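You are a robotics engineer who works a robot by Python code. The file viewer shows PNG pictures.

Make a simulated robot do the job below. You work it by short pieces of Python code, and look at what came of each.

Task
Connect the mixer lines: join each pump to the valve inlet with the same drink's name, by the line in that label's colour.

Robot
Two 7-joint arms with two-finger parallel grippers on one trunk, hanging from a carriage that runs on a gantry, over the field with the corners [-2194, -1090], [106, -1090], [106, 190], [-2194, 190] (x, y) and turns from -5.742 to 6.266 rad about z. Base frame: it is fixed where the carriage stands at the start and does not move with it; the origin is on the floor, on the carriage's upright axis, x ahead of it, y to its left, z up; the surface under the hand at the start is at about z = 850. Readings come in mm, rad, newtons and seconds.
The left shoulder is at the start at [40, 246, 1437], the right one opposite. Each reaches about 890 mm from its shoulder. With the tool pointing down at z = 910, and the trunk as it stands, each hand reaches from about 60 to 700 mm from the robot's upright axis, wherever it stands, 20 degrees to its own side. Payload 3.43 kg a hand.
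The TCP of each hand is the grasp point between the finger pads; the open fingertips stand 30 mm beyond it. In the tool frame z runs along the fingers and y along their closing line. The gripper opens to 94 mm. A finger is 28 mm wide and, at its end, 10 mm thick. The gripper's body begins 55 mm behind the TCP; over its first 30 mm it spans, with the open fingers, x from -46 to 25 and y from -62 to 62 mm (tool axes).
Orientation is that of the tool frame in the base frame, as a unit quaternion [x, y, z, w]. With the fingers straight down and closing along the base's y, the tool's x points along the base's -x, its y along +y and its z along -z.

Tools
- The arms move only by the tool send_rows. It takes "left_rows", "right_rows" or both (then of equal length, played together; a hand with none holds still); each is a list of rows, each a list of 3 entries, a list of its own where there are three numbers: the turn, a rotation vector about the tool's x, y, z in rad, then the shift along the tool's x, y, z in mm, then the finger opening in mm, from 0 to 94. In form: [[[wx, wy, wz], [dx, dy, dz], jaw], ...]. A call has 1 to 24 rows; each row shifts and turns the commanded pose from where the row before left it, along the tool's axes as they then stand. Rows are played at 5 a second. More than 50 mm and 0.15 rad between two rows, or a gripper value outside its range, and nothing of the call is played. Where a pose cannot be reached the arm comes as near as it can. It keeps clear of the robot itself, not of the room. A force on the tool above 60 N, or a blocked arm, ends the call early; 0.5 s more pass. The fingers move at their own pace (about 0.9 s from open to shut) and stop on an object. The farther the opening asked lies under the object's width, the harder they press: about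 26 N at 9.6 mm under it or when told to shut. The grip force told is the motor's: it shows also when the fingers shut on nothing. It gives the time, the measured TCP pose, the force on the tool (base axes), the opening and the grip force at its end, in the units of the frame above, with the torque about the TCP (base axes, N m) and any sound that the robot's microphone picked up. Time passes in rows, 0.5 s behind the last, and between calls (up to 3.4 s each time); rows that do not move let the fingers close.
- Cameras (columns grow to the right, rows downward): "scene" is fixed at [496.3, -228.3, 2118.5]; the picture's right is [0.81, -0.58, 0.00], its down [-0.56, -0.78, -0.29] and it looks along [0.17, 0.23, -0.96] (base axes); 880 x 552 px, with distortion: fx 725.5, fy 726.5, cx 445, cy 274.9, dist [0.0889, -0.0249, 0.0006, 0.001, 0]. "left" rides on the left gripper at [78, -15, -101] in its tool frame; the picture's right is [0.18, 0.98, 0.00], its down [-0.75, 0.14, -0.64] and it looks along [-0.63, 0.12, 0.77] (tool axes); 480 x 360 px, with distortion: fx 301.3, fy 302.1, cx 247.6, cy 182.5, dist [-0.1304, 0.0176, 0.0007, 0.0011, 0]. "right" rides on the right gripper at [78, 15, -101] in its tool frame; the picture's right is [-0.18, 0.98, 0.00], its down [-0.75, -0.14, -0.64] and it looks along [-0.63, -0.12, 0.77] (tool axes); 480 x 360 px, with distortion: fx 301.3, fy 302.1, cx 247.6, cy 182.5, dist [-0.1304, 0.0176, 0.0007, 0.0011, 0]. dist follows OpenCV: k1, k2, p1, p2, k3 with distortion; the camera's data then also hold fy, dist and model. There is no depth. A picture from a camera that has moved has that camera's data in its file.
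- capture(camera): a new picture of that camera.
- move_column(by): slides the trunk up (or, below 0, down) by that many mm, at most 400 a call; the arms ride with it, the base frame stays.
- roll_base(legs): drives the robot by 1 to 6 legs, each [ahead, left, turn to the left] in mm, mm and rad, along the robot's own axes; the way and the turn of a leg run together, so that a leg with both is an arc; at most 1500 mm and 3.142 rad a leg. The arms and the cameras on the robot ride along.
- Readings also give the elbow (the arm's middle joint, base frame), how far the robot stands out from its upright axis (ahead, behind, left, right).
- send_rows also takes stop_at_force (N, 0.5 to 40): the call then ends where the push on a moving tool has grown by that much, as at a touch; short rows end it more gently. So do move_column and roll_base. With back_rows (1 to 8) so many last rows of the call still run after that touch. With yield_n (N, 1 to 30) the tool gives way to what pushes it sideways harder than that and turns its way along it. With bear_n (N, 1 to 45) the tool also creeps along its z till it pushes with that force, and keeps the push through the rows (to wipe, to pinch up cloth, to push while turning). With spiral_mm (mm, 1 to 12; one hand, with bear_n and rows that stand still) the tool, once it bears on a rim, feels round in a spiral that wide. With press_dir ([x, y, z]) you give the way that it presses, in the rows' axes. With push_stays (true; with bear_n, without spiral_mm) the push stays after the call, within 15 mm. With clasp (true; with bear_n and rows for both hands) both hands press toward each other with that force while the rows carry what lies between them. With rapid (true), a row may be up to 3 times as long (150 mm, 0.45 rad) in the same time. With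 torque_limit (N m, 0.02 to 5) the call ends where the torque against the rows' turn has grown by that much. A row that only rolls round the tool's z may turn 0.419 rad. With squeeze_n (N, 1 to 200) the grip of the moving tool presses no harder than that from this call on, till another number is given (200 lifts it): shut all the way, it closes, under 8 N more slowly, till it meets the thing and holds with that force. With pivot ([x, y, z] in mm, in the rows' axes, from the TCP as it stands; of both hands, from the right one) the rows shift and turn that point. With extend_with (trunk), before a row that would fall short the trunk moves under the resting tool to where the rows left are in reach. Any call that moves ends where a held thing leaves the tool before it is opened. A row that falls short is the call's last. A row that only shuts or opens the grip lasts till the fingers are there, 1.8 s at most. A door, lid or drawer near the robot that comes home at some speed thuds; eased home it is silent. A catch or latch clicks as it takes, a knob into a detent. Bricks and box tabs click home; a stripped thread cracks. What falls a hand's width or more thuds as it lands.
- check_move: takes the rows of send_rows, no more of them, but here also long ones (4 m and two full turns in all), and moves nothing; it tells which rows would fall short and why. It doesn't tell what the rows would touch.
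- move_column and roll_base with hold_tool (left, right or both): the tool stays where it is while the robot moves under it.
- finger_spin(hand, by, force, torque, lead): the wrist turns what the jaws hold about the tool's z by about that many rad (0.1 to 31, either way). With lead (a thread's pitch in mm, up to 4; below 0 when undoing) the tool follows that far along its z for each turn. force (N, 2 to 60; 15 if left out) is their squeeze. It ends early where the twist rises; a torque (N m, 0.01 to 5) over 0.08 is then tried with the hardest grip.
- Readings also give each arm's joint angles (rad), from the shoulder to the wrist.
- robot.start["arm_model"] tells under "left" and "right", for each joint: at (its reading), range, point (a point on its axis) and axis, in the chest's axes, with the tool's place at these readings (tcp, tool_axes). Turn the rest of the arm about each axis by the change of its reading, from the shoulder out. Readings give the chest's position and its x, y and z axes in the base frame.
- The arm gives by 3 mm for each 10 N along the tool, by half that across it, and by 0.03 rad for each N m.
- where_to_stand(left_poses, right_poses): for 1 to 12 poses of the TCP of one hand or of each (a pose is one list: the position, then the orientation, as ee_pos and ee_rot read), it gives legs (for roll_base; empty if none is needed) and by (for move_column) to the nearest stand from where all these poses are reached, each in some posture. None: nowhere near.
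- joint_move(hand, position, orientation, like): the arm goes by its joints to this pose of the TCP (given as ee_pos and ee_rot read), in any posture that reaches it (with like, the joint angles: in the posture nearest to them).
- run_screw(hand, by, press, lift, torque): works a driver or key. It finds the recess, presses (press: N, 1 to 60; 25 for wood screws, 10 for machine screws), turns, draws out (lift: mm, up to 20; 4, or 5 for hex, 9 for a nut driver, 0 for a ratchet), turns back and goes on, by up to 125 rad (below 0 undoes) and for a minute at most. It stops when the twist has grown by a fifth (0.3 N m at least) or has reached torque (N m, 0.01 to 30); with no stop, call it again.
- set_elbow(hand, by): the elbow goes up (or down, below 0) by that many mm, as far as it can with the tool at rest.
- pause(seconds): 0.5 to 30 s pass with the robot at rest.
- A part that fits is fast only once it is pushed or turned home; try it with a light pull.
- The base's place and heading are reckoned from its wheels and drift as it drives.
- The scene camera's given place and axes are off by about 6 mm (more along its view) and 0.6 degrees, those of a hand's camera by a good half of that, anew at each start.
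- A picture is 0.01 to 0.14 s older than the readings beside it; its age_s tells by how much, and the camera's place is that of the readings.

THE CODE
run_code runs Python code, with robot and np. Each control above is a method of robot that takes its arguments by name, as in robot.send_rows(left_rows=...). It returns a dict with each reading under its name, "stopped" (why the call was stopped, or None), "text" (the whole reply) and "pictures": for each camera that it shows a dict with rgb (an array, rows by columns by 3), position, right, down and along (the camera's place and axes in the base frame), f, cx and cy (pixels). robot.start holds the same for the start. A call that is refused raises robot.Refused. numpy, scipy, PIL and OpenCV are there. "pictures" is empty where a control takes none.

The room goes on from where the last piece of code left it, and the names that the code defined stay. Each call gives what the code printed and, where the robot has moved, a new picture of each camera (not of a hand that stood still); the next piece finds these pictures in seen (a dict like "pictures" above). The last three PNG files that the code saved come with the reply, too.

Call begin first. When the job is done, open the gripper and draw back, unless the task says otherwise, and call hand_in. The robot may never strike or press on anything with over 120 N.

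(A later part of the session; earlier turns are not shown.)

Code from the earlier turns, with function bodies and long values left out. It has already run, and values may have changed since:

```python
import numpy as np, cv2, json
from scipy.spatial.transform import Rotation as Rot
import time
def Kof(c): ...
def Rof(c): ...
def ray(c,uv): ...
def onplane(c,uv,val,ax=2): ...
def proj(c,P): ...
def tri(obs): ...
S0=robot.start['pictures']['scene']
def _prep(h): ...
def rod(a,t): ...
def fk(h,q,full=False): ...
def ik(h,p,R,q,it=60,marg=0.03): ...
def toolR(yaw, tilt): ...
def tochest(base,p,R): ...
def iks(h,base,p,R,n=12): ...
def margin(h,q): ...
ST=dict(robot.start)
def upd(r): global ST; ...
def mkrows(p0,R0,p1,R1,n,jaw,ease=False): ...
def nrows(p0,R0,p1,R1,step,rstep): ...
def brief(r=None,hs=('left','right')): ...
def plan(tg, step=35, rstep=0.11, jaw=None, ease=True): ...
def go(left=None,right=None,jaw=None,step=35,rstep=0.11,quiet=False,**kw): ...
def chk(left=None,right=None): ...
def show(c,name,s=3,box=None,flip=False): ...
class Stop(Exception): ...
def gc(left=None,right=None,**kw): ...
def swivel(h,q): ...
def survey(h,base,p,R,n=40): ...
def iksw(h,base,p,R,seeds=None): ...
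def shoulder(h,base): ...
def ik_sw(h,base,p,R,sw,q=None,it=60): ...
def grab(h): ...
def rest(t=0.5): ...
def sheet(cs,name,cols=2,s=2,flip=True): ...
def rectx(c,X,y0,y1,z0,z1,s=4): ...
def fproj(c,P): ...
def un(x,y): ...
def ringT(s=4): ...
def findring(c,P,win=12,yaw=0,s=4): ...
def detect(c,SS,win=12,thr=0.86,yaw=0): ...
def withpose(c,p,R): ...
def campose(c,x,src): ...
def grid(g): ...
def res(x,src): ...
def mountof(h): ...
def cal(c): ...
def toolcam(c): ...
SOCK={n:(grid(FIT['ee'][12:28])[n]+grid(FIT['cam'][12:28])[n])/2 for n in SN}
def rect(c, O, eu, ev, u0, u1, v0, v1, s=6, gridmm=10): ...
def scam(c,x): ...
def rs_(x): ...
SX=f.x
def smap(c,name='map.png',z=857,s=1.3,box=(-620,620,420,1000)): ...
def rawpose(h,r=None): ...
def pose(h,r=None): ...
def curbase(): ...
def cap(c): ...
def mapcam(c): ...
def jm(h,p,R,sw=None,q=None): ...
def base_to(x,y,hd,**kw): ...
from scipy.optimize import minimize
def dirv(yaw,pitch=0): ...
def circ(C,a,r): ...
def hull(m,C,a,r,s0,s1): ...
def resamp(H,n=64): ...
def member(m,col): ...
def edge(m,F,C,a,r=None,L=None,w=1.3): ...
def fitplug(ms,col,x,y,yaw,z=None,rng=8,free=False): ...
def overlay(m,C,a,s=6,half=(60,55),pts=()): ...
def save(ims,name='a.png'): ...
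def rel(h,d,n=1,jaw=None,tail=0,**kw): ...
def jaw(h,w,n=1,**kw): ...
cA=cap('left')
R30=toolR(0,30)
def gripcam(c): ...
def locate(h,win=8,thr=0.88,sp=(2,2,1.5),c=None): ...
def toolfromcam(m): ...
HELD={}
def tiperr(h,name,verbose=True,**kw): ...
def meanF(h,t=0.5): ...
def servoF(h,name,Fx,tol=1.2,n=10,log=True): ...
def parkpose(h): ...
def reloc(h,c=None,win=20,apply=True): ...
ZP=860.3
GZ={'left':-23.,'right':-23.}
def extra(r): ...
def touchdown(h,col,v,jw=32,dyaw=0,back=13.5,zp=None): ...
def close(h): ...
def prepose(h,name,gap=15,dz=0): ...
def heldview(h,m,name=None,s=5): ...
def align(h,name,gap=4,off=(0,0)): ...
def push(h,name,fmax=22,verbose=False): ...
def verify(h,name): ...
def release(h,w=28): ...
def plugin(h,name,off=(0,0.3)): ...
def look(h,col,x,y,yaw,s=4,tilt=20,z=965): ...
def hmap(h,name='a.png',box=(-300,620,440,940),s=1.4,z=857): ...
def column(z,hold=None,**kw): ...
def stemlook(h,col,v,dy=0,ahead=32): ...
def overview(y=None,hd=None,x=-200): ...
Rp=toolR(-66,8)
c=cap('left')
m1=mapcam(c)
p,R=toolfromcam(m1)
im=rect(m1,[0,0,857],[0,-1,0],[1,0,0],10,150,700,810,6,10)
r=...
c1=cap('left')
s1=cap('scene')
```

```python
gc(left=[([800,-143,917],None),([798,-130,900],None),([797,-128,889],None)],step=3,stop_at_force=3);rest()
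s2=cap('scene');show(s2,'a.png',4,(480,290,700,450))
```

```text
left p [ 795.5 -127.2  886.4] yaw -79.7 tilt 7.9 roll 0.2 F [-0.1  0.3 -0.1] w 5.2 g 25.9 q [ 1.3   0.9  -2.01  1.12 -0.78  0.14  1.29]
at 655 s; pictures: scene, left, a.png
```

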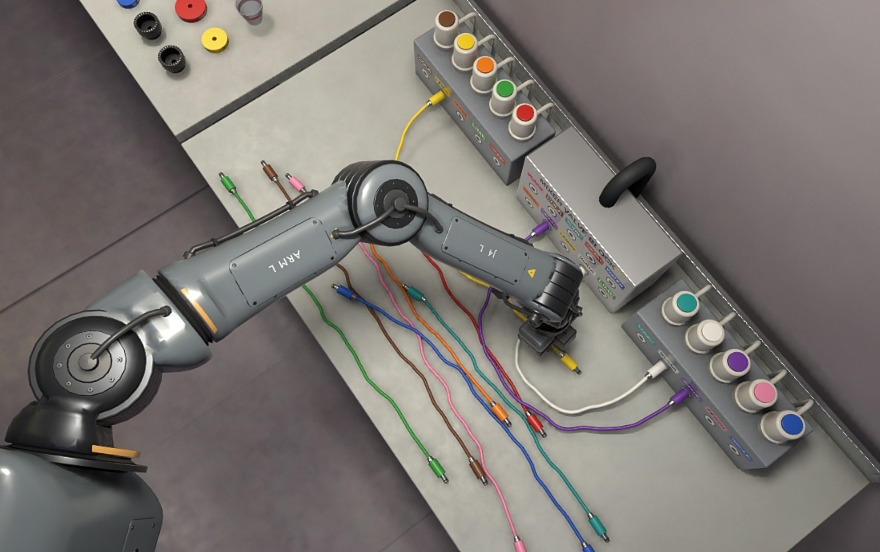

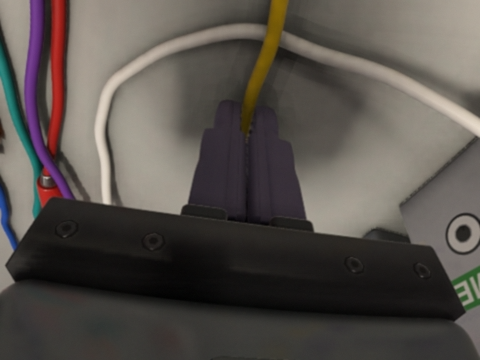

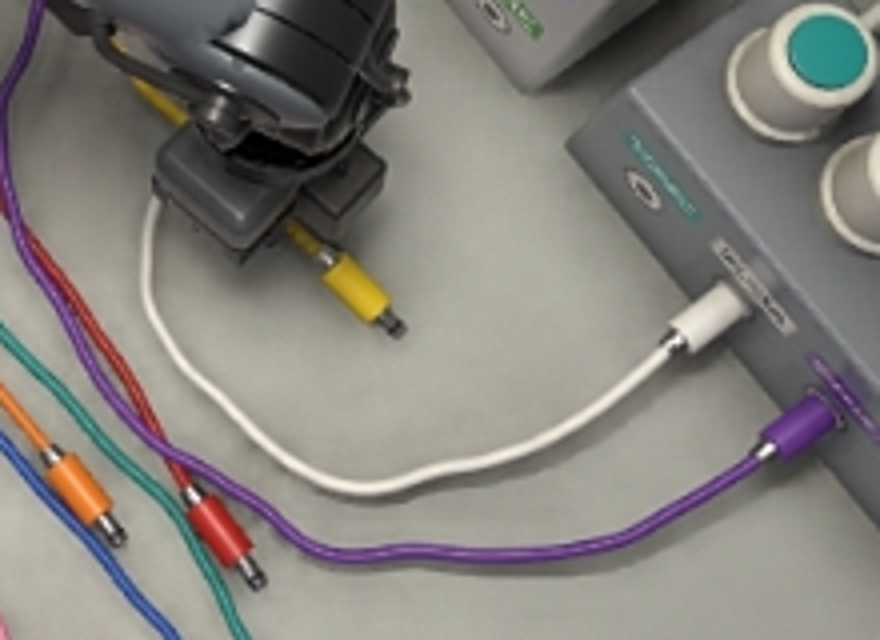

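```python
jaw('left',18,4);rest(1);rel('left',(0,0,60),8);rest(1)
def sfit(col,x,y,yaw,rng=10):
    m=scam(cap('scene'),SX);v,s=fitplug(m,col,x,y,yaw,z=ZP,rng=rng);print('  scene fit',np.round(v,1),round(s,2));return v
print(onplane(scam(S0,SX),(569,362),ZP))
v=look('left','yellow',806,-183,-80)
```

```text
[ 806.72 -183.44  860.3 ]
  plug [ 817.6 -180.3  -88.5] 0.44
at 661 s; pictures: scene, left, a.png
```

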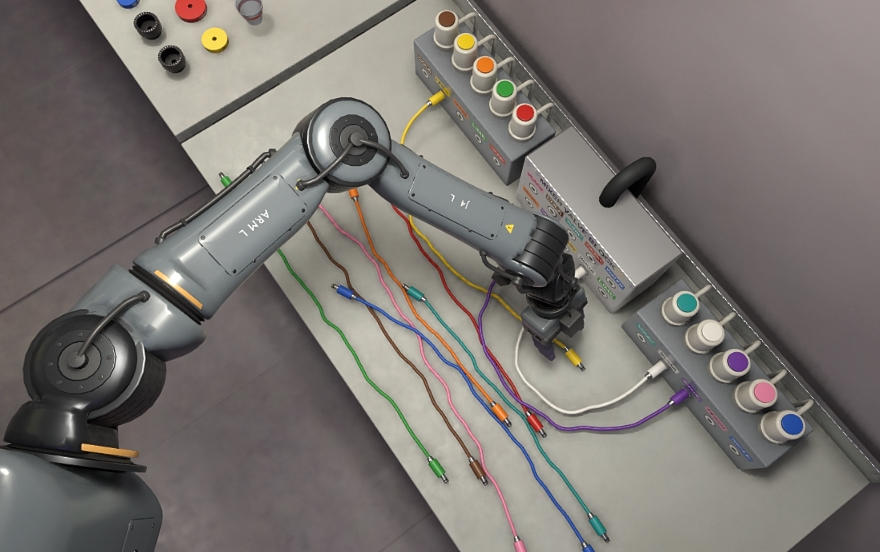

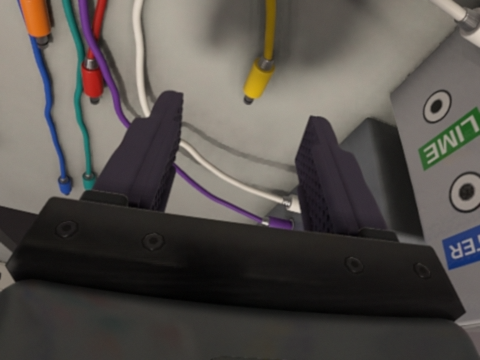

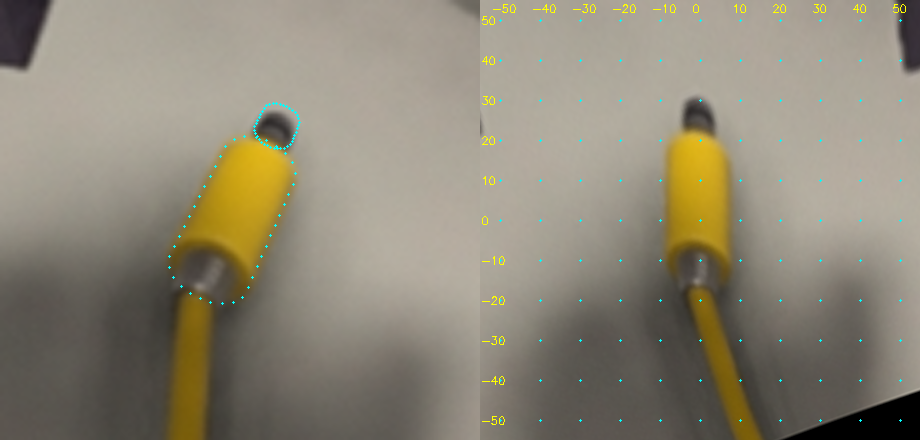

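```python
def fit5(ms,col,v0):
    Fs=[cv2.GaussianBlur(member(m,col),(0,0),0.6) for m in ms]
    sc=lambda v:-sum(edge(m,F,v[:3],dirv(v[3],v[4])) for m,F in zip(ms,Fs))/len(ms)
    best=None
    for p0 in(0,-10):
        v=np.array(v0,float);v[4]=p0
        o=minimize(sc,v,method='Nelder-Mead',options=dict(xatol=.03,fatol=1e-4,initial_simplex=np.r_[[v],v+np.diag([1.5,1.5,1.5,4,4])]))
        if best is None or o.fun<best.fun:best=o
    return best.x,-best.fun
mA=mapcam(cap('left'))
gc(left=([775,-150,945],toolR(-20,28)),quiet=True);rest();c,mB,n=locate('left')
w,s=fit5([mA,mB],'yellow',[v[0],v[1],ZP+1,v[2],0]);print(w,s)
w2,s=fit5([mB],'yellow',w);print(w2,s)
save([overlay(m,w[:3],dirv(w[3],w[4]),5) for m in(mA,mB)])
```

```text
[ 817.21 -180.13  861.87  -85.91   -6.84] 0.4792221784591675
[ 817.64 -180.47  861.49  -81.42  -10.42] 0.502570390701294
at 664 s; pictures: scene, left, a.png
```

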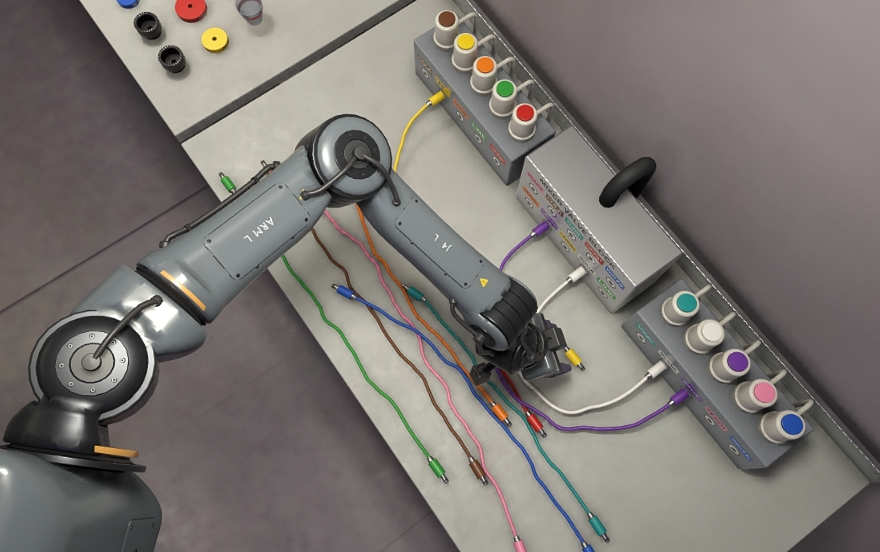

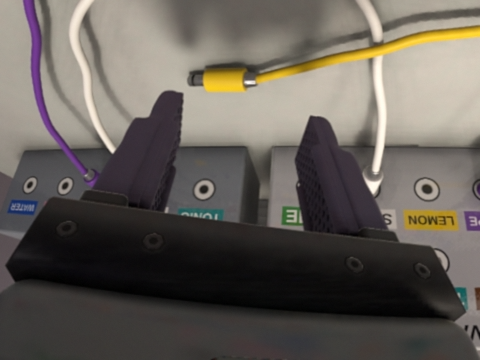

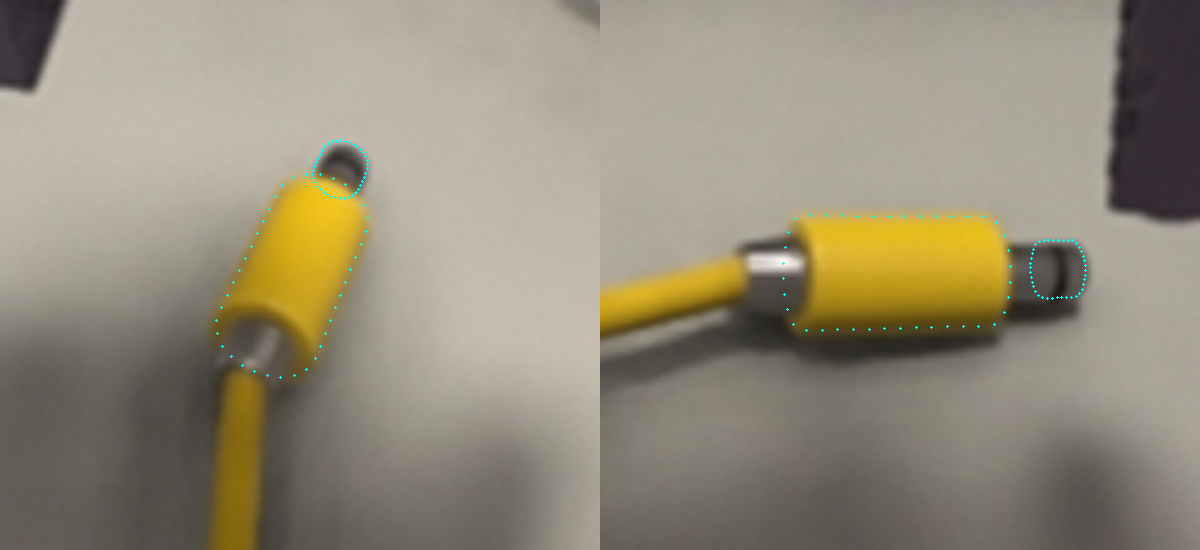

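```python
def fitheld(c,col,x0,z,pitch,y=0.3,freez=False):
    g=gripcam(c);F=cv2.GaussianBlur(member(g,col),(0,0),0.6)
    sc=lambda v:-edge(g,F,np.array([v[0],v[1],z]),dirv(v[2],v[3]))
    v=np.array([x0,y,0,pitch],float)
    o=minimize(sc,v,method='Nelder-Mead',options=dict(xatol=.03,fatol=1e-4,initial_simplex=np.r_[[v],v+np.diag([1.5,1,3,3])]))
    return o.x,-o.fun
gc(left=([812,-140,960],toolR(-85,28)),quiet=True)
touchdown('left','yellow',[w[0],w[1],w[3]],jw=30,back=12.5,zp=861.8)
c=HELD['left']['c'];u,s=fitheld(c,'yellow',12.5,-21.4,-7);print(u,s)
print('ref purple',fitheld(cA,'purple',13,-23,0))
save([overlay(gripcam(c),np.array([u[0],u[1],-21.4]),dirv(u[2],u[3]),5,(40,50))])
```

```text
in hand frame [ 8.8  1.5 -2.9] 0.37
  stopped: stopped in row 11 (left hand): the force on the tool changed by as much as was asked; the commanded pose now lies on the row's line, as far along as the tool got []
  left p [ 817.3 -165.9  881.9] yaw -85.6 tilt 30.2 roll 0.3 F [-0.4 -0.1  1. ] w 29.9 g 0.4 q [ 1.18  0.94 -1.99  1.04 -0.32  0.35  1.2 ]
  at touch [14.9  0.2 -3. ] 0.38
[12.83 -0.1  -2.14 -4.31] 0.39500710368156433
ref purple (array([12.88, -0.5 , -0.9 ,  0.7 ]), np.float64(0.3128257095813751))
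at 675 s; pictures: scene, left, a.png
```

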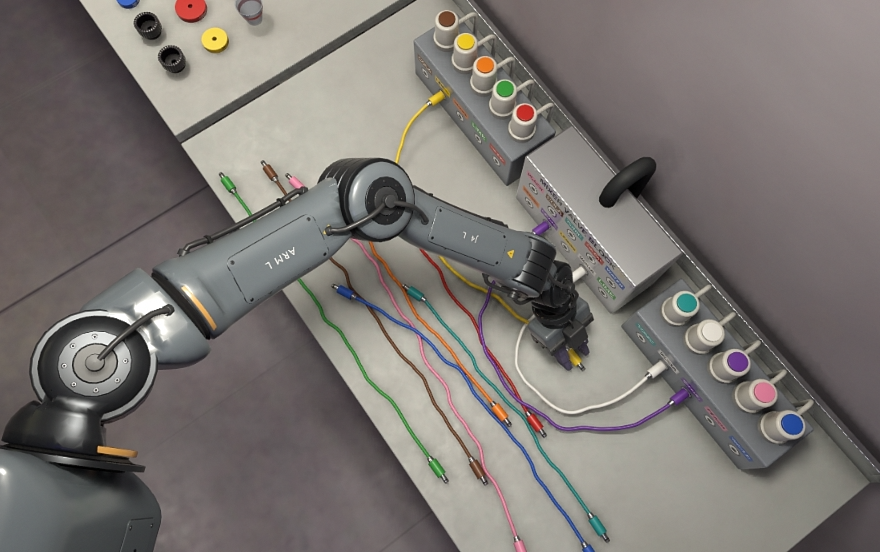

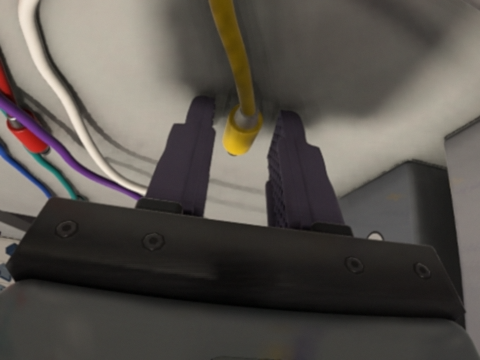

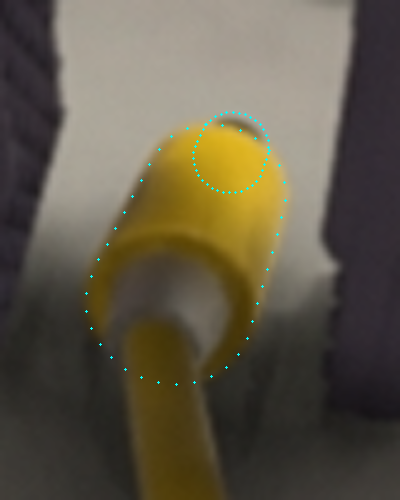

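```python
def prepose(h,name,gap=15,dz=0,yaw=0):
    H=HELD[h];pit=np.degrees(np.arcsin(H['ax'][2]));R=toolR(yaw,30-pit);G=R@R30.T
    return SOCK[name]-G@H['tip']+[-gap,0,dz],R
close('left');H=HELD['left'];H['ax']=dirv(0,-5.5);H['tip']=np.array([12.6,0.6,-21.6])+27.2*H['ax']
gc(left=[([820,-120,965],toolR(-65,33)),([838,-25,965],toolR(-8,35)),prepose('left','Vyellow',20,25),prepose('left','Vyellow',14)],step=14,rstep=0.07,stop_at_force=5);rest()
e,m,n=tiperr('left','Vyellow');save([heldview('left',m,'Vyellow')])
```

```text
width 14.9 grip 26.6
  closed [15.3  1.1 -0.4] 0.27
  left p [866.5 -21.3 917.2] yaw -0.2 tilt 35.4 roll 0.3 F [-0.4  0.1  0.2] w 14.9 g 26.2 q [ 1.11  1.18 -1.82  1.39 -0.5  -0.56  2.45]
  tip-socket [-12.8  -2.   -0.1] axis yaw -0.1 pitch -0.1 rings 2 corr [ 0.  -0.3 -0.4] rms 0.01
at 688 s; pictures: scene, left, a.png
```

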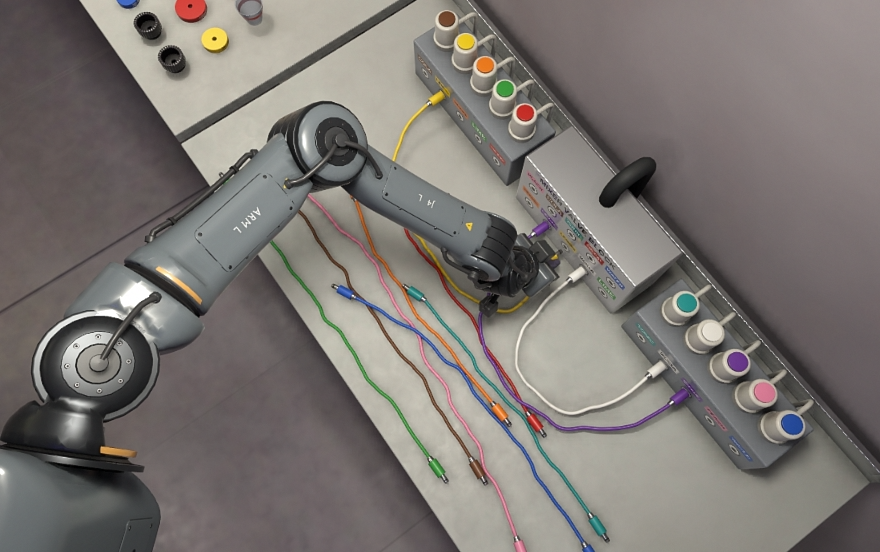

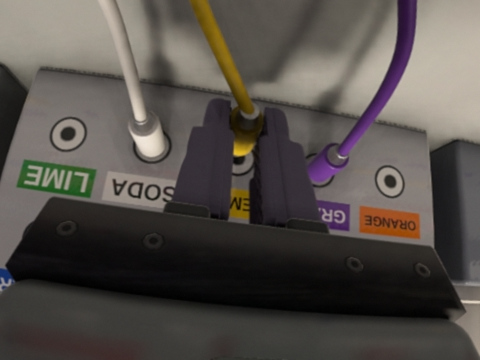

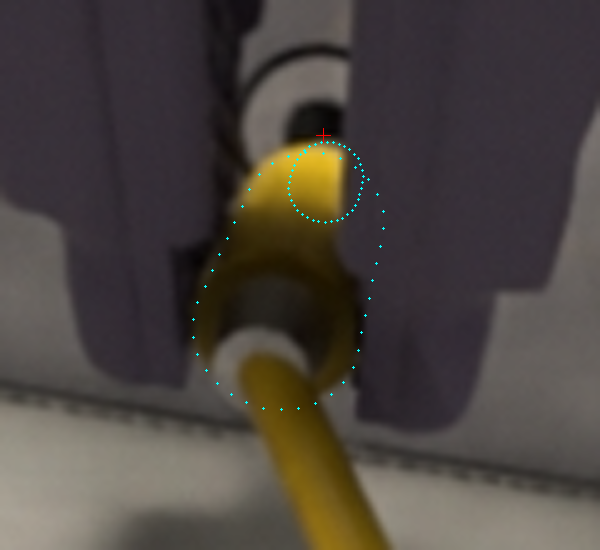

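```python
plugin('left','Vyellow',off=(-0.2,-0.2))
```

```text
aligned [-4.  -0.7 -0.4] rings 2
  depth/force -3.3/0 -2.0/2 -1.8/7 -1.6/12 snap False e [-1.6 -0.6 -1.1] F [-12.03   0.99   4.1 ]
Vyellow NOT DONE 5
at 695 s; pictures: scene, left, a.png
```

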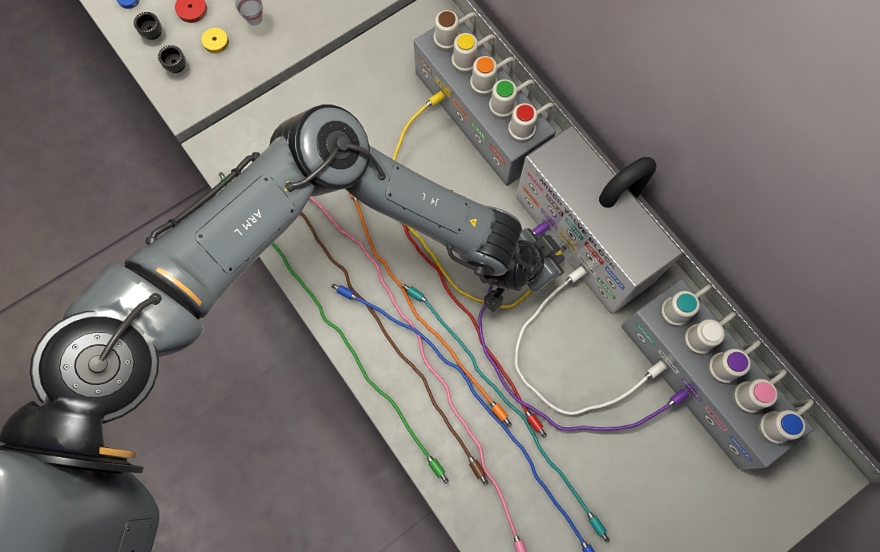

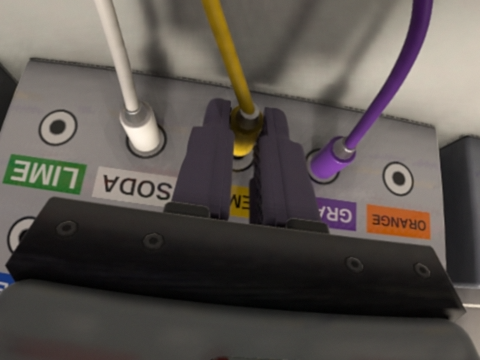

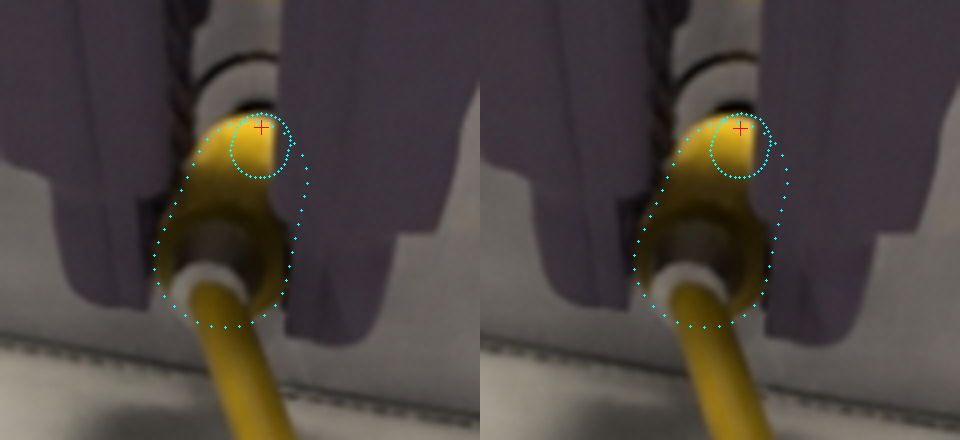

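```python
rel('left',(-11,0,0),4);rest()
H=HELD['left'];H['tip']=H['tip']+[1.4,0,-0.8]
plugin('left','Vyellow',off=(-0.1,0.6))
```

```text
aligned [-3.4  0.4  0.3] rings 2
  stopped: None ['heard: snap']
  depth/force -1.6/-0 -0.2/2 1.7/3 3.9/3 4.7/3 6.4/4 7.7/8 8.8/12 11.3/9 12.4/9 12.8/11 12.8/14 12.8/17 snap True e [12.8 -0.2 -0.4] F [-17.15   0.86   1.93]
  pull F [ 3.04 -0.38 -0.5 ] e [12.7 -0.2 -0.3]
Vyellow OK 6
at 728 s; pictures: scene, left, a.png
```

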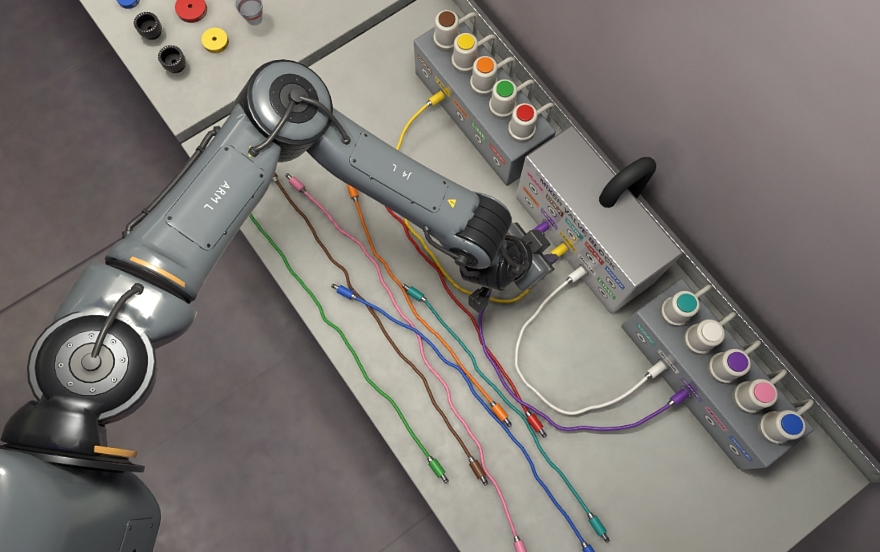

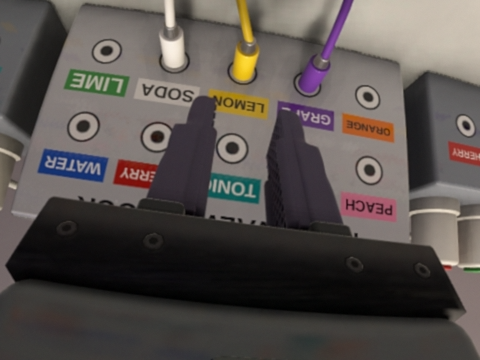

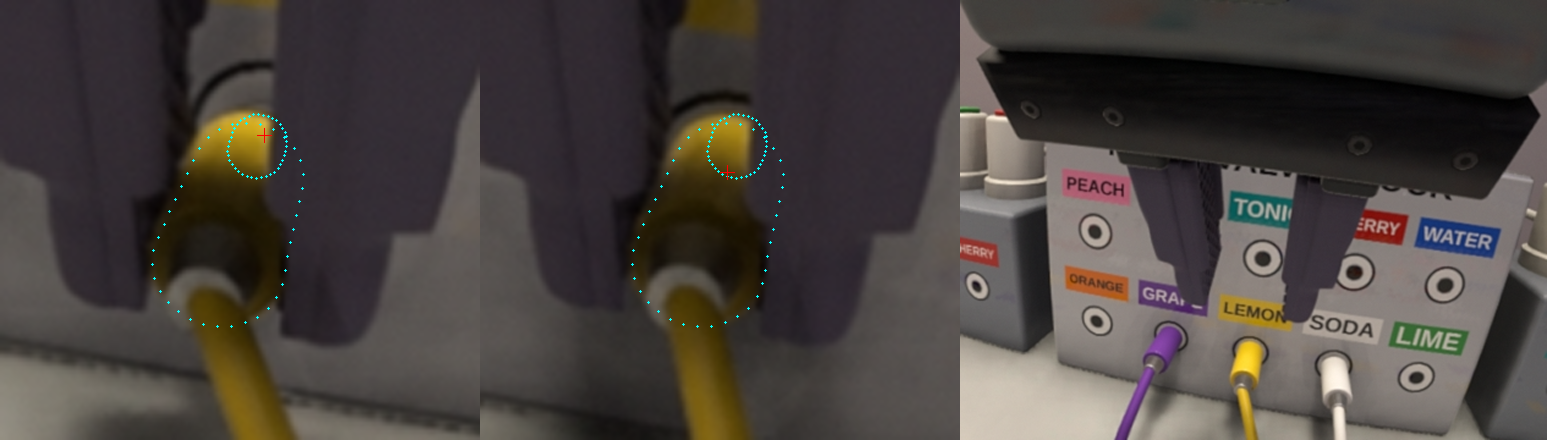

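```python
gc(left=parkpose('left'),quiet=True)
sc_=overview(0,0)
```

```text
base None [] [-202.7    4.3    1.1 1399.3]
at 735 s; pictures: scene, right, left, map.png
```

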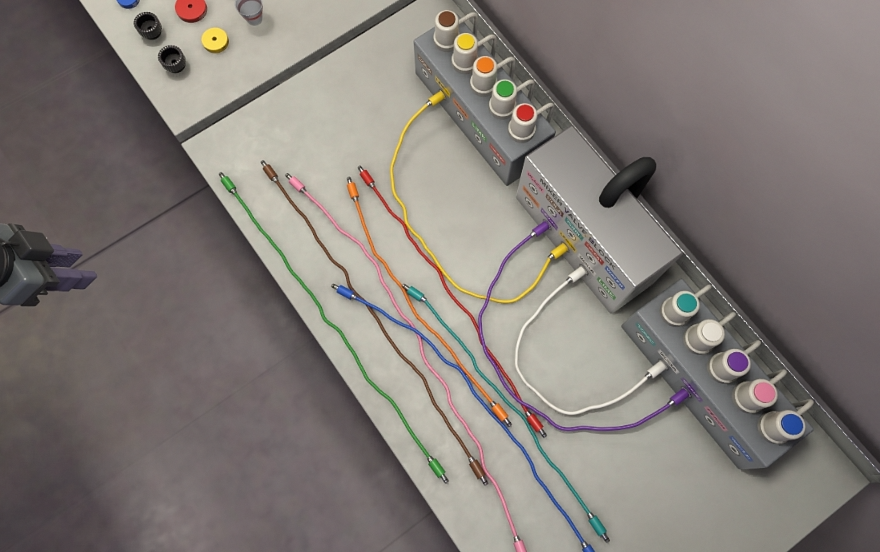

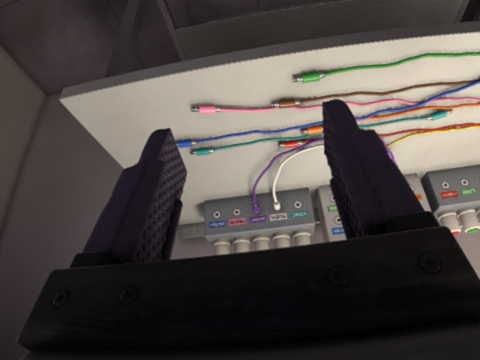

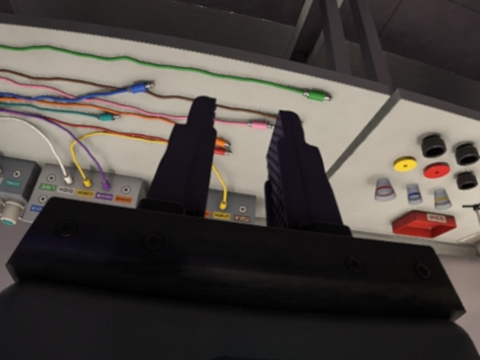

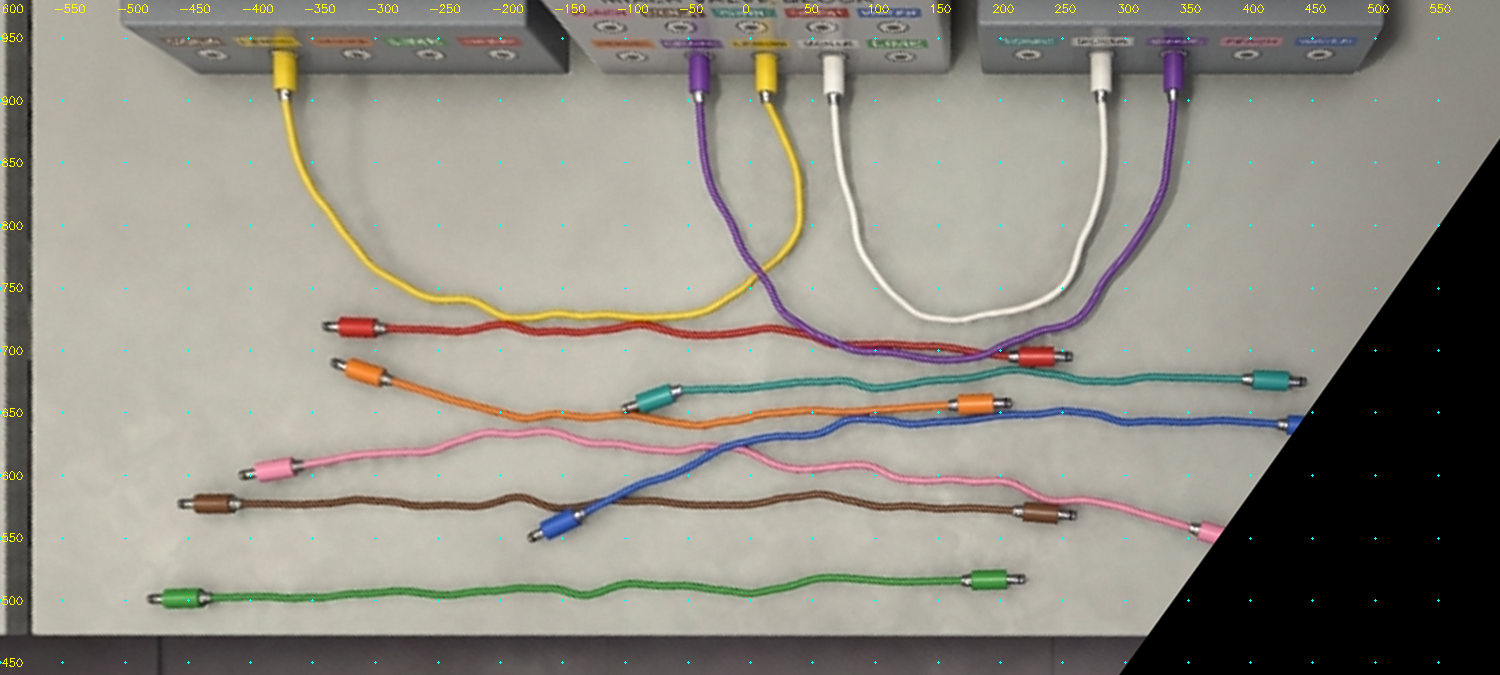

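```python
def bestq(h,base,p,R,sws=(10,25,40,55,70)):
    best=None;q=None
    for sw in sws:
        q0=np.array([0.3,0.2+sw/150,-sw/120,1.4,0,-1.6,1.7]) if q is None else q
        qq,ok=ik_sw(h,base,np.array(p,float),R,sw,q0,30)
        if ok:
            q=qq;mg=margin(h,qq)
            if best is None or mg>best[0]:best=(mg,sw,qq)
    return best
t0=time.time()
for cz in(1400,1500):
  for dx in(400,480,560,620):
    line=[]
    for dy in(0,80,160,260):
        b=bestq('left',(0,0,0,cz),[dx,246+dy,883],toolR(90,30))
        line.append('dy%d: '%dy+('--' if b is None else '%.2f sw%d q2 %.2f q6 %.2f'%(b[0],b[1],b[2][1],b[2][5])))
    print(cz,dx,' | '.join(line))
print(time.time()-t0)
Q=lambda R:[float(x) for x in Rot.from_matrix(R).as_quat()]
for nm,a,b in(('teal',([665,62,883],110),([677,-403,883],-90)),('red',([719,300,883],90),([695,-216,883],-90)),('green',([501,442,883],90),([517,-182,883],-90))):
    print(nm,robot.where_to_stand(left_poses=[a[0]+Q(toolR(a[1],30))],right_poses=[b[0]+Q(toolR(b[1],30))])['text'])
```

```text
1400 400 dy0: 0.14 sw40 q2 0.47 q6 -1.87 | dy80: 0.24 sw40 q2 0.52 q6 -1.77 | dy160: 0.34 sw40 q2 0.52 q6 -1.66 | dy260: 0.49 sw40 q2 0.51 q6 -1.52
1400 480 dy0: 0.18 sw40 q2 0.33 q6 -1.83 | dy80: 0.26 sw40 q2 0.41 q6 -1.75 | dy160: 0.04 sw25 q2 0.31 q6 -1.53 | dy260: 0.58 sw25 q2 0.37 q6 -1.43
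1400 560 dy0: 0.38 sw25 q2 0.12 q6 -1.63 | dy80: 0.44 sw25 q2 0.21 q6 -1.56 | dy160: 0.52 sw25 q2 0.28 q6 -1.48 | dy260: 0.69 sw55 q2 0.54 q6 -1.32
1400 620 dy0: 0.47 sw40 q2 0.07 q6 -1.47 | dy80: 0.56 sw40 q2 0.20 q6 -1.45 | dy160: 0.63 sw40 q2 0.29 q6 -1.37 | dy260: 0.36 sw40 q2 0.34 q6 -1.17
1500 400 dy0: 0.34 sw25 q2 0.20 q6 -1.52 | dy80: 0.50 sw40 q2 0.43 q6 -1.51 | dy160: 0.61 sw40 q2 0.44 q6 -1.40 | dy260: 0.75 sw40 q2 0.45 q6 -1.26
1500 480 dy0: 0.54 sw25 q2 0.14 q6 -1.46 | dy80: 0.62 sw25 q2 0.21 q6 -1.38 | dy160: 0.67 sw25 q2 0.26 q6 -1.29 | dy260: 0.82 sw55 q2 0.53 q6 -1.19
1500 560 dy0: 0.42 sw40 q2 0.03 q6 -1.27 | dy80: 0.53 sw40 q2 0.17 q6 -1.25 | dy160: 0.49 sw40 q2 0.25 q6 -1.16 | dy260: --
1500 620 dy0: -- | dy80: -- | dy160: -- | dy260: --
3.166771650314331
teal legs: [[304.5, -223.6, 0.0], [0.0, 0.0, -0.262]]
by: -200.0
red legs: [[312.3, 176.7, 0.0]]
by: -200.0
green legs: [[225.0, 75.0, 0.0]]
by: -100.0
at 735 s; pictures: scene
```

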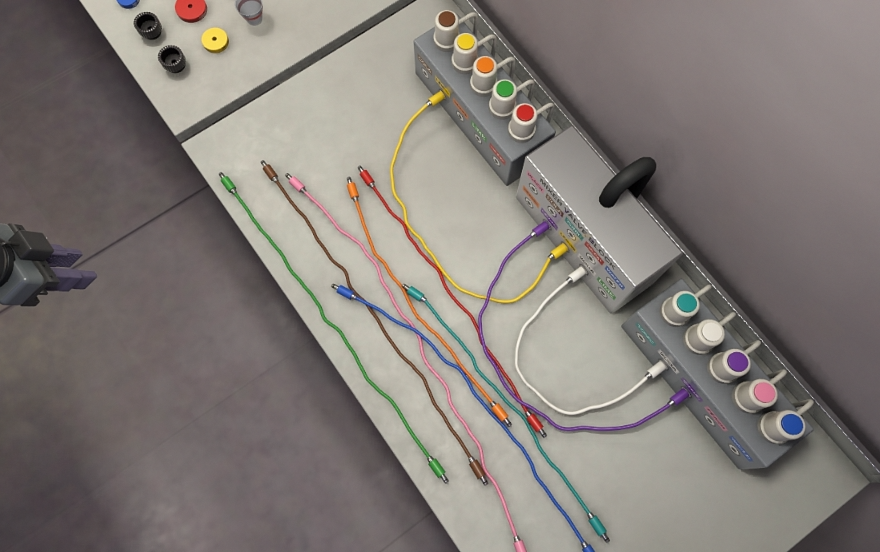

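```python
def lowq(h,p,R,sw=40):
    q,ok=ik_sw(h,curbase(),np.array(p,float),R,sw,np.array([0.3,0.45,-0.3,1.3,0,-1.4,1.0]))
    print(h,q,ok,round(margin(h,q),2))
    if not ok: raise Stop('ik')
    return q
column(1580)
b=curbase()
for h,s in(('left',1),('right',-1)):
    p=[b[0]+540,b[1]+s*300,1130];R=toolR(s*30,30)
    jm(h,p,R,q=lowq(h,p,R,45))
```

```text
column None [] [-202.4, 4.1, 1578.7]
left [ 0.32  0.53 -0.43  1.64 -0.83 -1.31  1.77] True 0.64
None []
  left p [ 337.5  304.7 1130.4] yaw 30.0 tilt 29.9 roll 0.1 F [-0.3  0.  -0.7] w 28.6 g 0.0 q [ 0.32  0.53 -0.44  1.64 -0.79 -1.31  1.74]
  swivel 45 [-51.3, 413.4, 1307.4]
right [ 0.27  0.55 -0.38  1.67 -0.8  -1.31  1.75] True 0.67
None []
  right p [ 338.5 -296.7 1128.5] yaw -29.8 tilt 30.0 roll 0.2 F [ 0.5 -0.5  0.8] w 70.7 g 0.1 q [ 0.25  0.54 -0.36  1.67 -0.78 -1.31  1.71]
  swivel 44 [-54.0, -405.6, 1303.9]
at 745 s; pictures: scene, right, left
```

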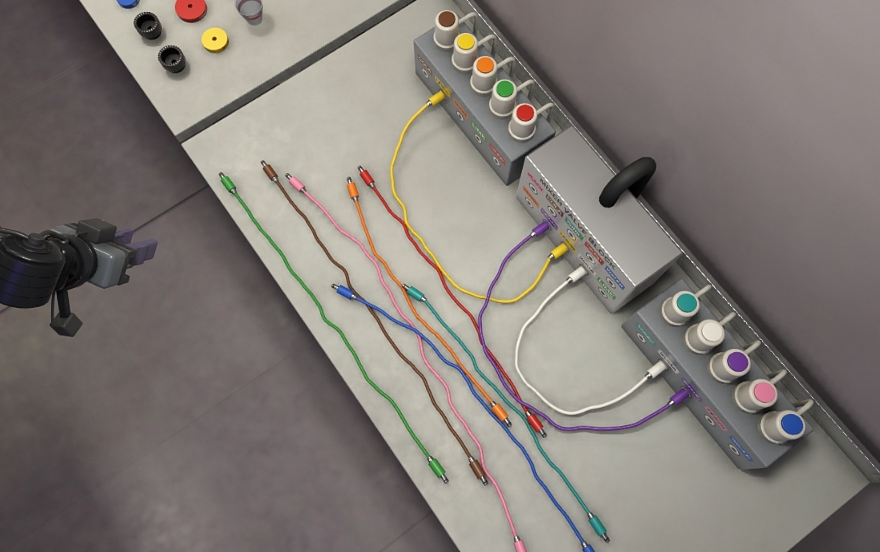

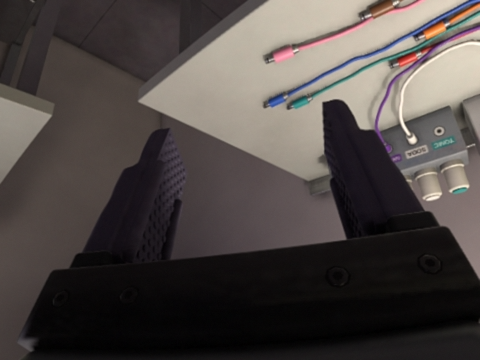

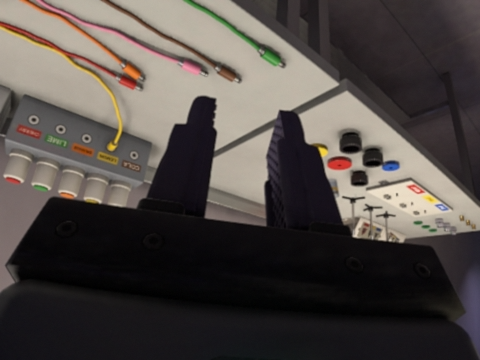

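```python
base_to(-25,130,0);column(1465)
def lookpose(x,y,yaw,tilt=24,z=950):
    a=dirv(yaw);return (np.r_[np.array([x,y])-35*a[:2],z],toolR(yaw,tilt))
def pickpose(x,y,yaw,z=883):
    a=dirv(yaw);return (np.r_[np.array([x,y])-13.5*a[:2],z],toolR(yaw,30))
gl,gr=(501.5,456,92),(517,-193,-88)
print(chk(left=[lookpose(*gl),pickpose(*gl)],right=[lookpose(*gr),pickpose(*gr)])['text'])
gc(left=lookpose(*gl),right=lookpose(*gr),jaw=60);rest()
for h in('left','right'):print(swivel(h,np.array(ST[h+'_joint angles'])),ST[h+'_elbow'])
def fitlook(h,col,g,rng=10):
    m1=mapcam(cap(h));v,sc=fitplug(m1,col,*g,z=ZP,rng=rng);print(' ',h,'plug',np.round(v,1),round(sc,2))
    a=dirv(v[2]);im=rect(m1,[v[0],v[1],ZP-2],np.cross(a,[0,0,1]),a,-50,50,-55,55,4,10)
    return v,np.hstack([overlay(m1,np.r_[v[:2],ZP],a,4,(45,55)),im])
vl,i1=fitlook('left','green',gl);vr,i2=fitlook('right','green',gr);save([i1,i2])
```

```text
base None [] [ -27.4  129.6    0.8 1581. ]
column None [] [-27.5, 129.0, 1466.0]
every row is in reach
  left p [502.7 419.1 948. ] yaw 92.1 tilt 23.7 roll -0.2 F [-0.8  0.6  0.2] w 59.6 g 0.1 q [ 0.4   0.25 -0.41  1.25 -0.24 -1.67  2.13]
  right p [ 514.7 -161.   949.4] yaw -87.7 tilt 24.0 roll -0.3 F [0.  0.6 0. ] w 60.5 g 0.0 q [ 0.4   0.27 -0.4   1.25 -0.29 -1.65  2.1 ]
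27.639114722270765 [162.3, 449.8, 1168.3]
28.86809412358182 [172.6, -188.6, 1171.9]
  left plug [501.1 452.7  91.4] 0.34
  right plug [ 517.  -191.1  -88.4] 0.42
at 753 s; pictures: scene, right, left, a.png
```

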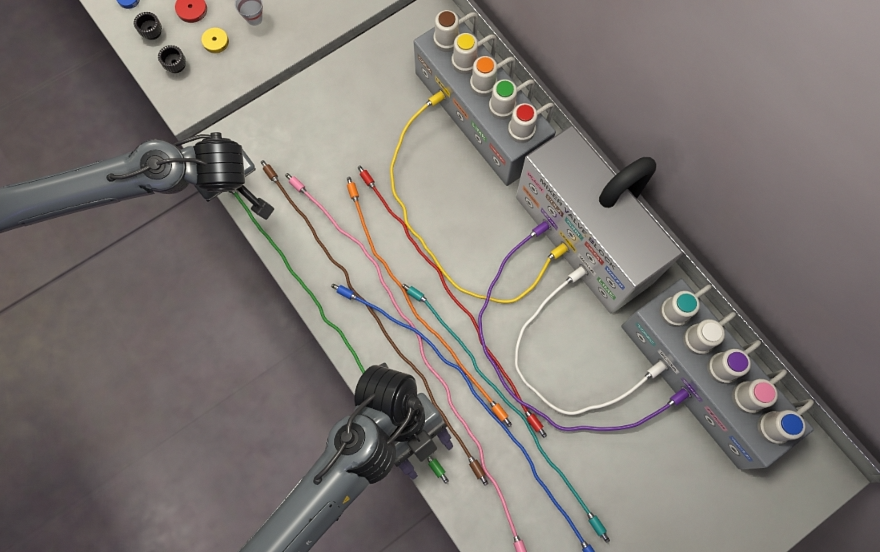

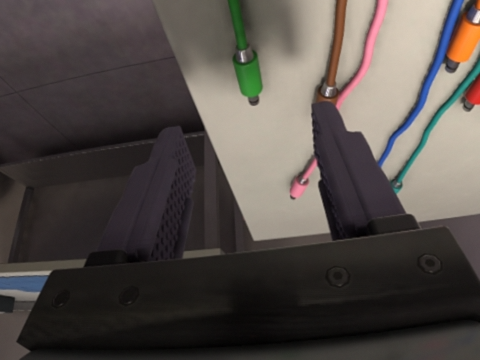

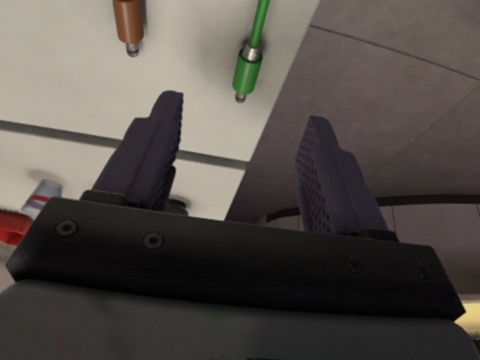

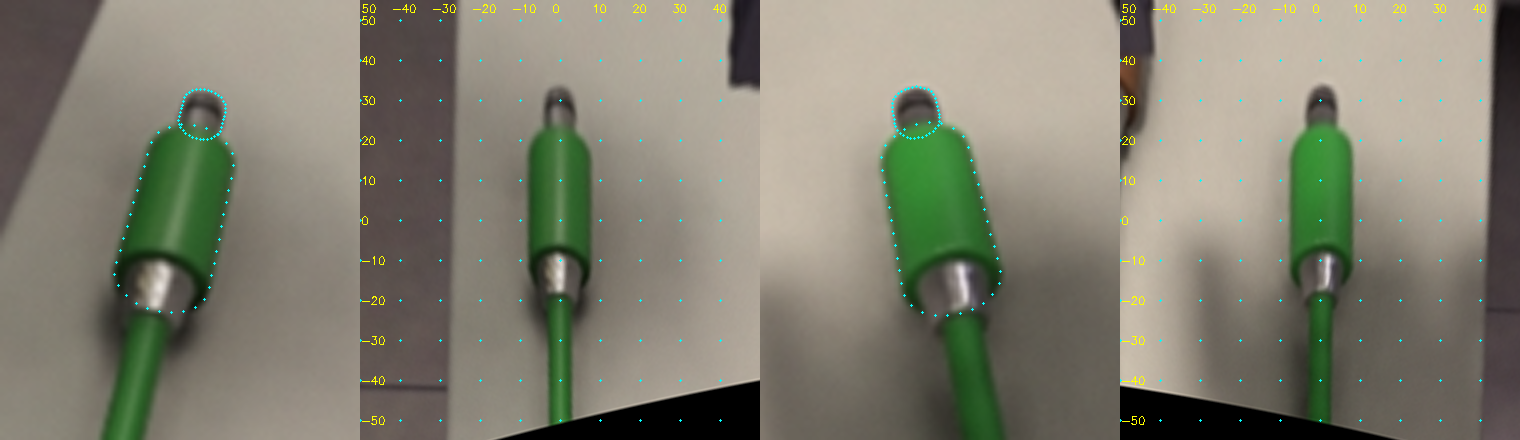

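```python
def close(h,lift=0):
    H=HELD[h];jaw(h,0,2);print(' ',h,'width',ST[h+'_gripper_width'],'grip',ST[h+'_grasp_force'])
    if not 13<ST[h+'_gripper_width']<16: raise Stop('odd width')
    c=cap(h);H['tip']=np.array([H['w'][0]+27.2,0.6,GZ[h]]);H['ax']=np.array([1.,0,0]);H['cB']=c
    if lift: rel(h,(0,0,lift),3)
def both(dl,dr,**kw):
    return gc(left=(pose('left')[0]+dl,None),right=(pose('right')[0]+dr,None),**kw)
i1=touchdown('left','green',vl,jw=28);i2=touchdown('right','green',vr,jw=28)
for h in('left','right'):print(h,fitheld(HELD[h]['c'],'green',13.5,-23,0))
save([i1,i2])
```

```text
in hand frame [11.5 -0.2  0. ] 0.32
  stopped: stopped in row 11 (left hand): the force on the tool changed by as much as was asked; the commanded pose now lies on the row's line, as far along as the tool got []
  left p [502.4 440.8 884. ] yaw 91.3 tilt 30.1 roll 0.4 F [ 0.3 -0.6 -0.2] w 27.6 g 0.0 q [ 0.48  0.26 -0.63  0.96 -0.16 -1.49  2.18]
  at touch [11.2  1.9 -0.1] 0.3
  in hand frame [14.3  1.1 -0.5] 0.36
  stopped: stopped in row 9 (right hand): the force on the tool changed by as much as was asked; the commanded pose now lies on the row's line, as far along as the tool got []
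  right p [ 516.8 -177.   882.3] yaw -88.4 tilt 30.2 roll 0.1 F [-0.6 -0.5 -0.5] w 28.3 g 0.0 q [ 0.5   0.28 -0.63  0.95 -0.18 -1.46  2.17]
  at touch [14.4 -1.  -0.1] 0.36
left (array([11.25,  1.87, -0.14, -0.18]), np.float64(0.30216941237449646))
right (array([14.22, -0.98,  0.07,  0.72]), np.float64(0.3646584153175354))
at 767 s; pictures: scene, right, left, a.png
```

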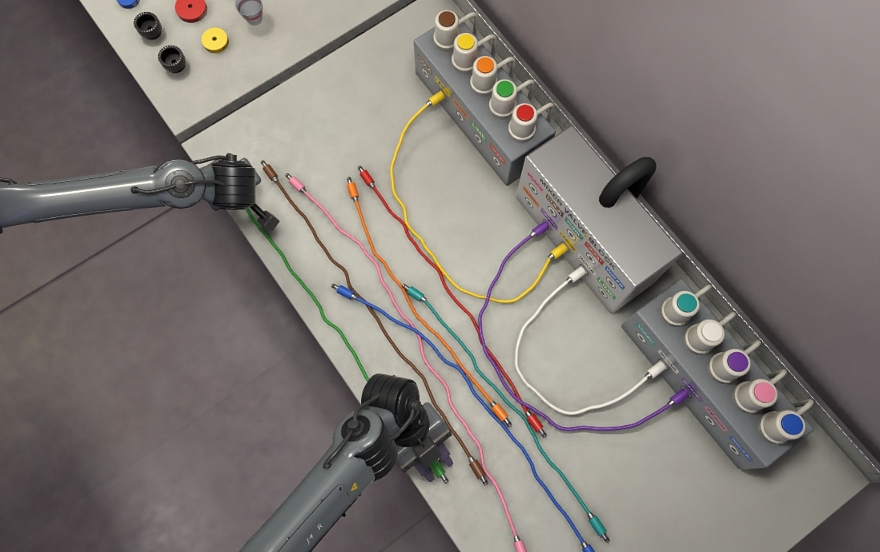

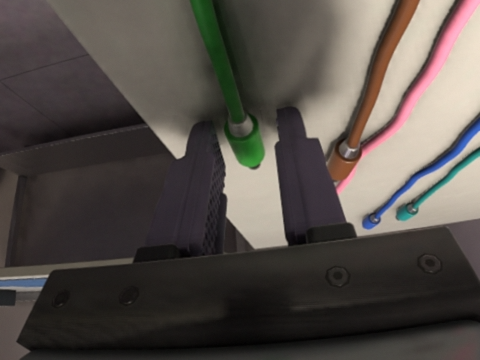

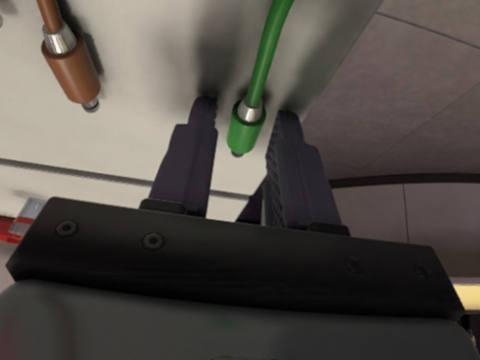

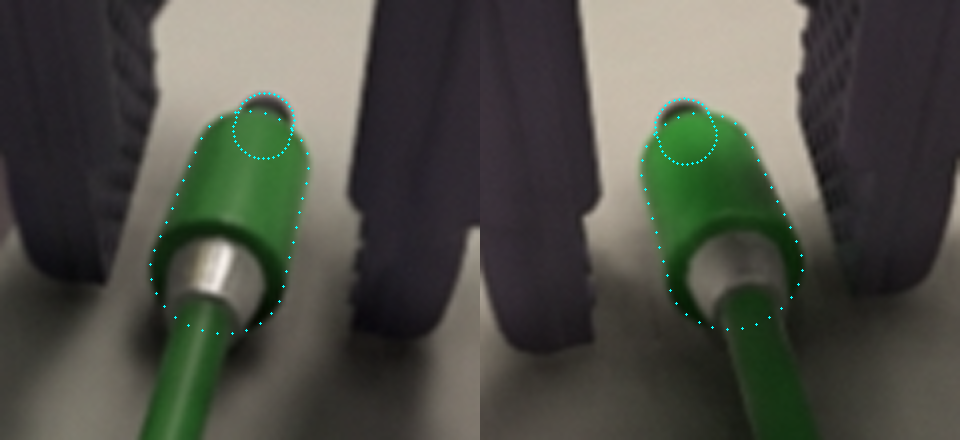

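```python
def trim(h,want=13.4):
    H=HELD[h];w=H['w']
    if abs(w[0]-want)>1.3:
        G=pose(h)[1]@R30.T;d=G@np.r_[w[0]-want,np.clip(w[1]-0.5,-2,2),0]
        rel(h,(0,0,2),1);rel(h,np.r_[d[:2],0],2);rel(h,(0,0,-6.4),8,stop_at_force=3)
        c=cap(h);w,s=fitplug(gripcam(c),H['col'],want,0,0,z=GZ[h],rng=2);print('  trimmed',h,np.round(w,1));H['w']=w;H['c']=c
trim('left');trim('right')
close('left');close('right')
both([0,-12,25],[0,12,25],step=8,stop_at_force=4,quiet=True)
both([0,-25,35],[0,25,35],step=15,quiet=True)
column(1620)
path=dict(left=[([540,330,1110],toolR(40,30)),([600,260,1110],toolR(5,30))],right=[([550,-90,1110],toolR(-40,30)),([600,-110,1110],toolR(-5,30))])
gc(**path,step=20,rstep=0.08);rest()
```

```text
stopped: stopped in row 6 (left hand): the force on the tool changed by as much as was asked; the commanded pose now lies on the row's line, as far along as the tool got []
  trimmed left [14.3  0.1  0.1]
  left width 14.2 grip 26.2
  right width 14.5 grip 25.7
column None [] [-26.5, 129.3, 1619.5]
  left p [ 597.   261.4 1110.3] yaw 5.2 tilt 29.9 roll 0.0 F [-0.4  0.2 -0.8] w 14.2 g 25.8 q [ 0.71  0.32 -1.    1.14 -0.54 -0.94  1.5 ]
  right p [ 598.7 -110.1 1110.4] yaw -5.0 tilt 30.3 roll 0.0 F [ 0.4 -0.4 -0.4] w 14.5 g 25.8 q [ 0.62  0.54 -0.87  1.25 -0.59 -0.83  1.46]
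at 782 s; pictures: scene, right, left
```

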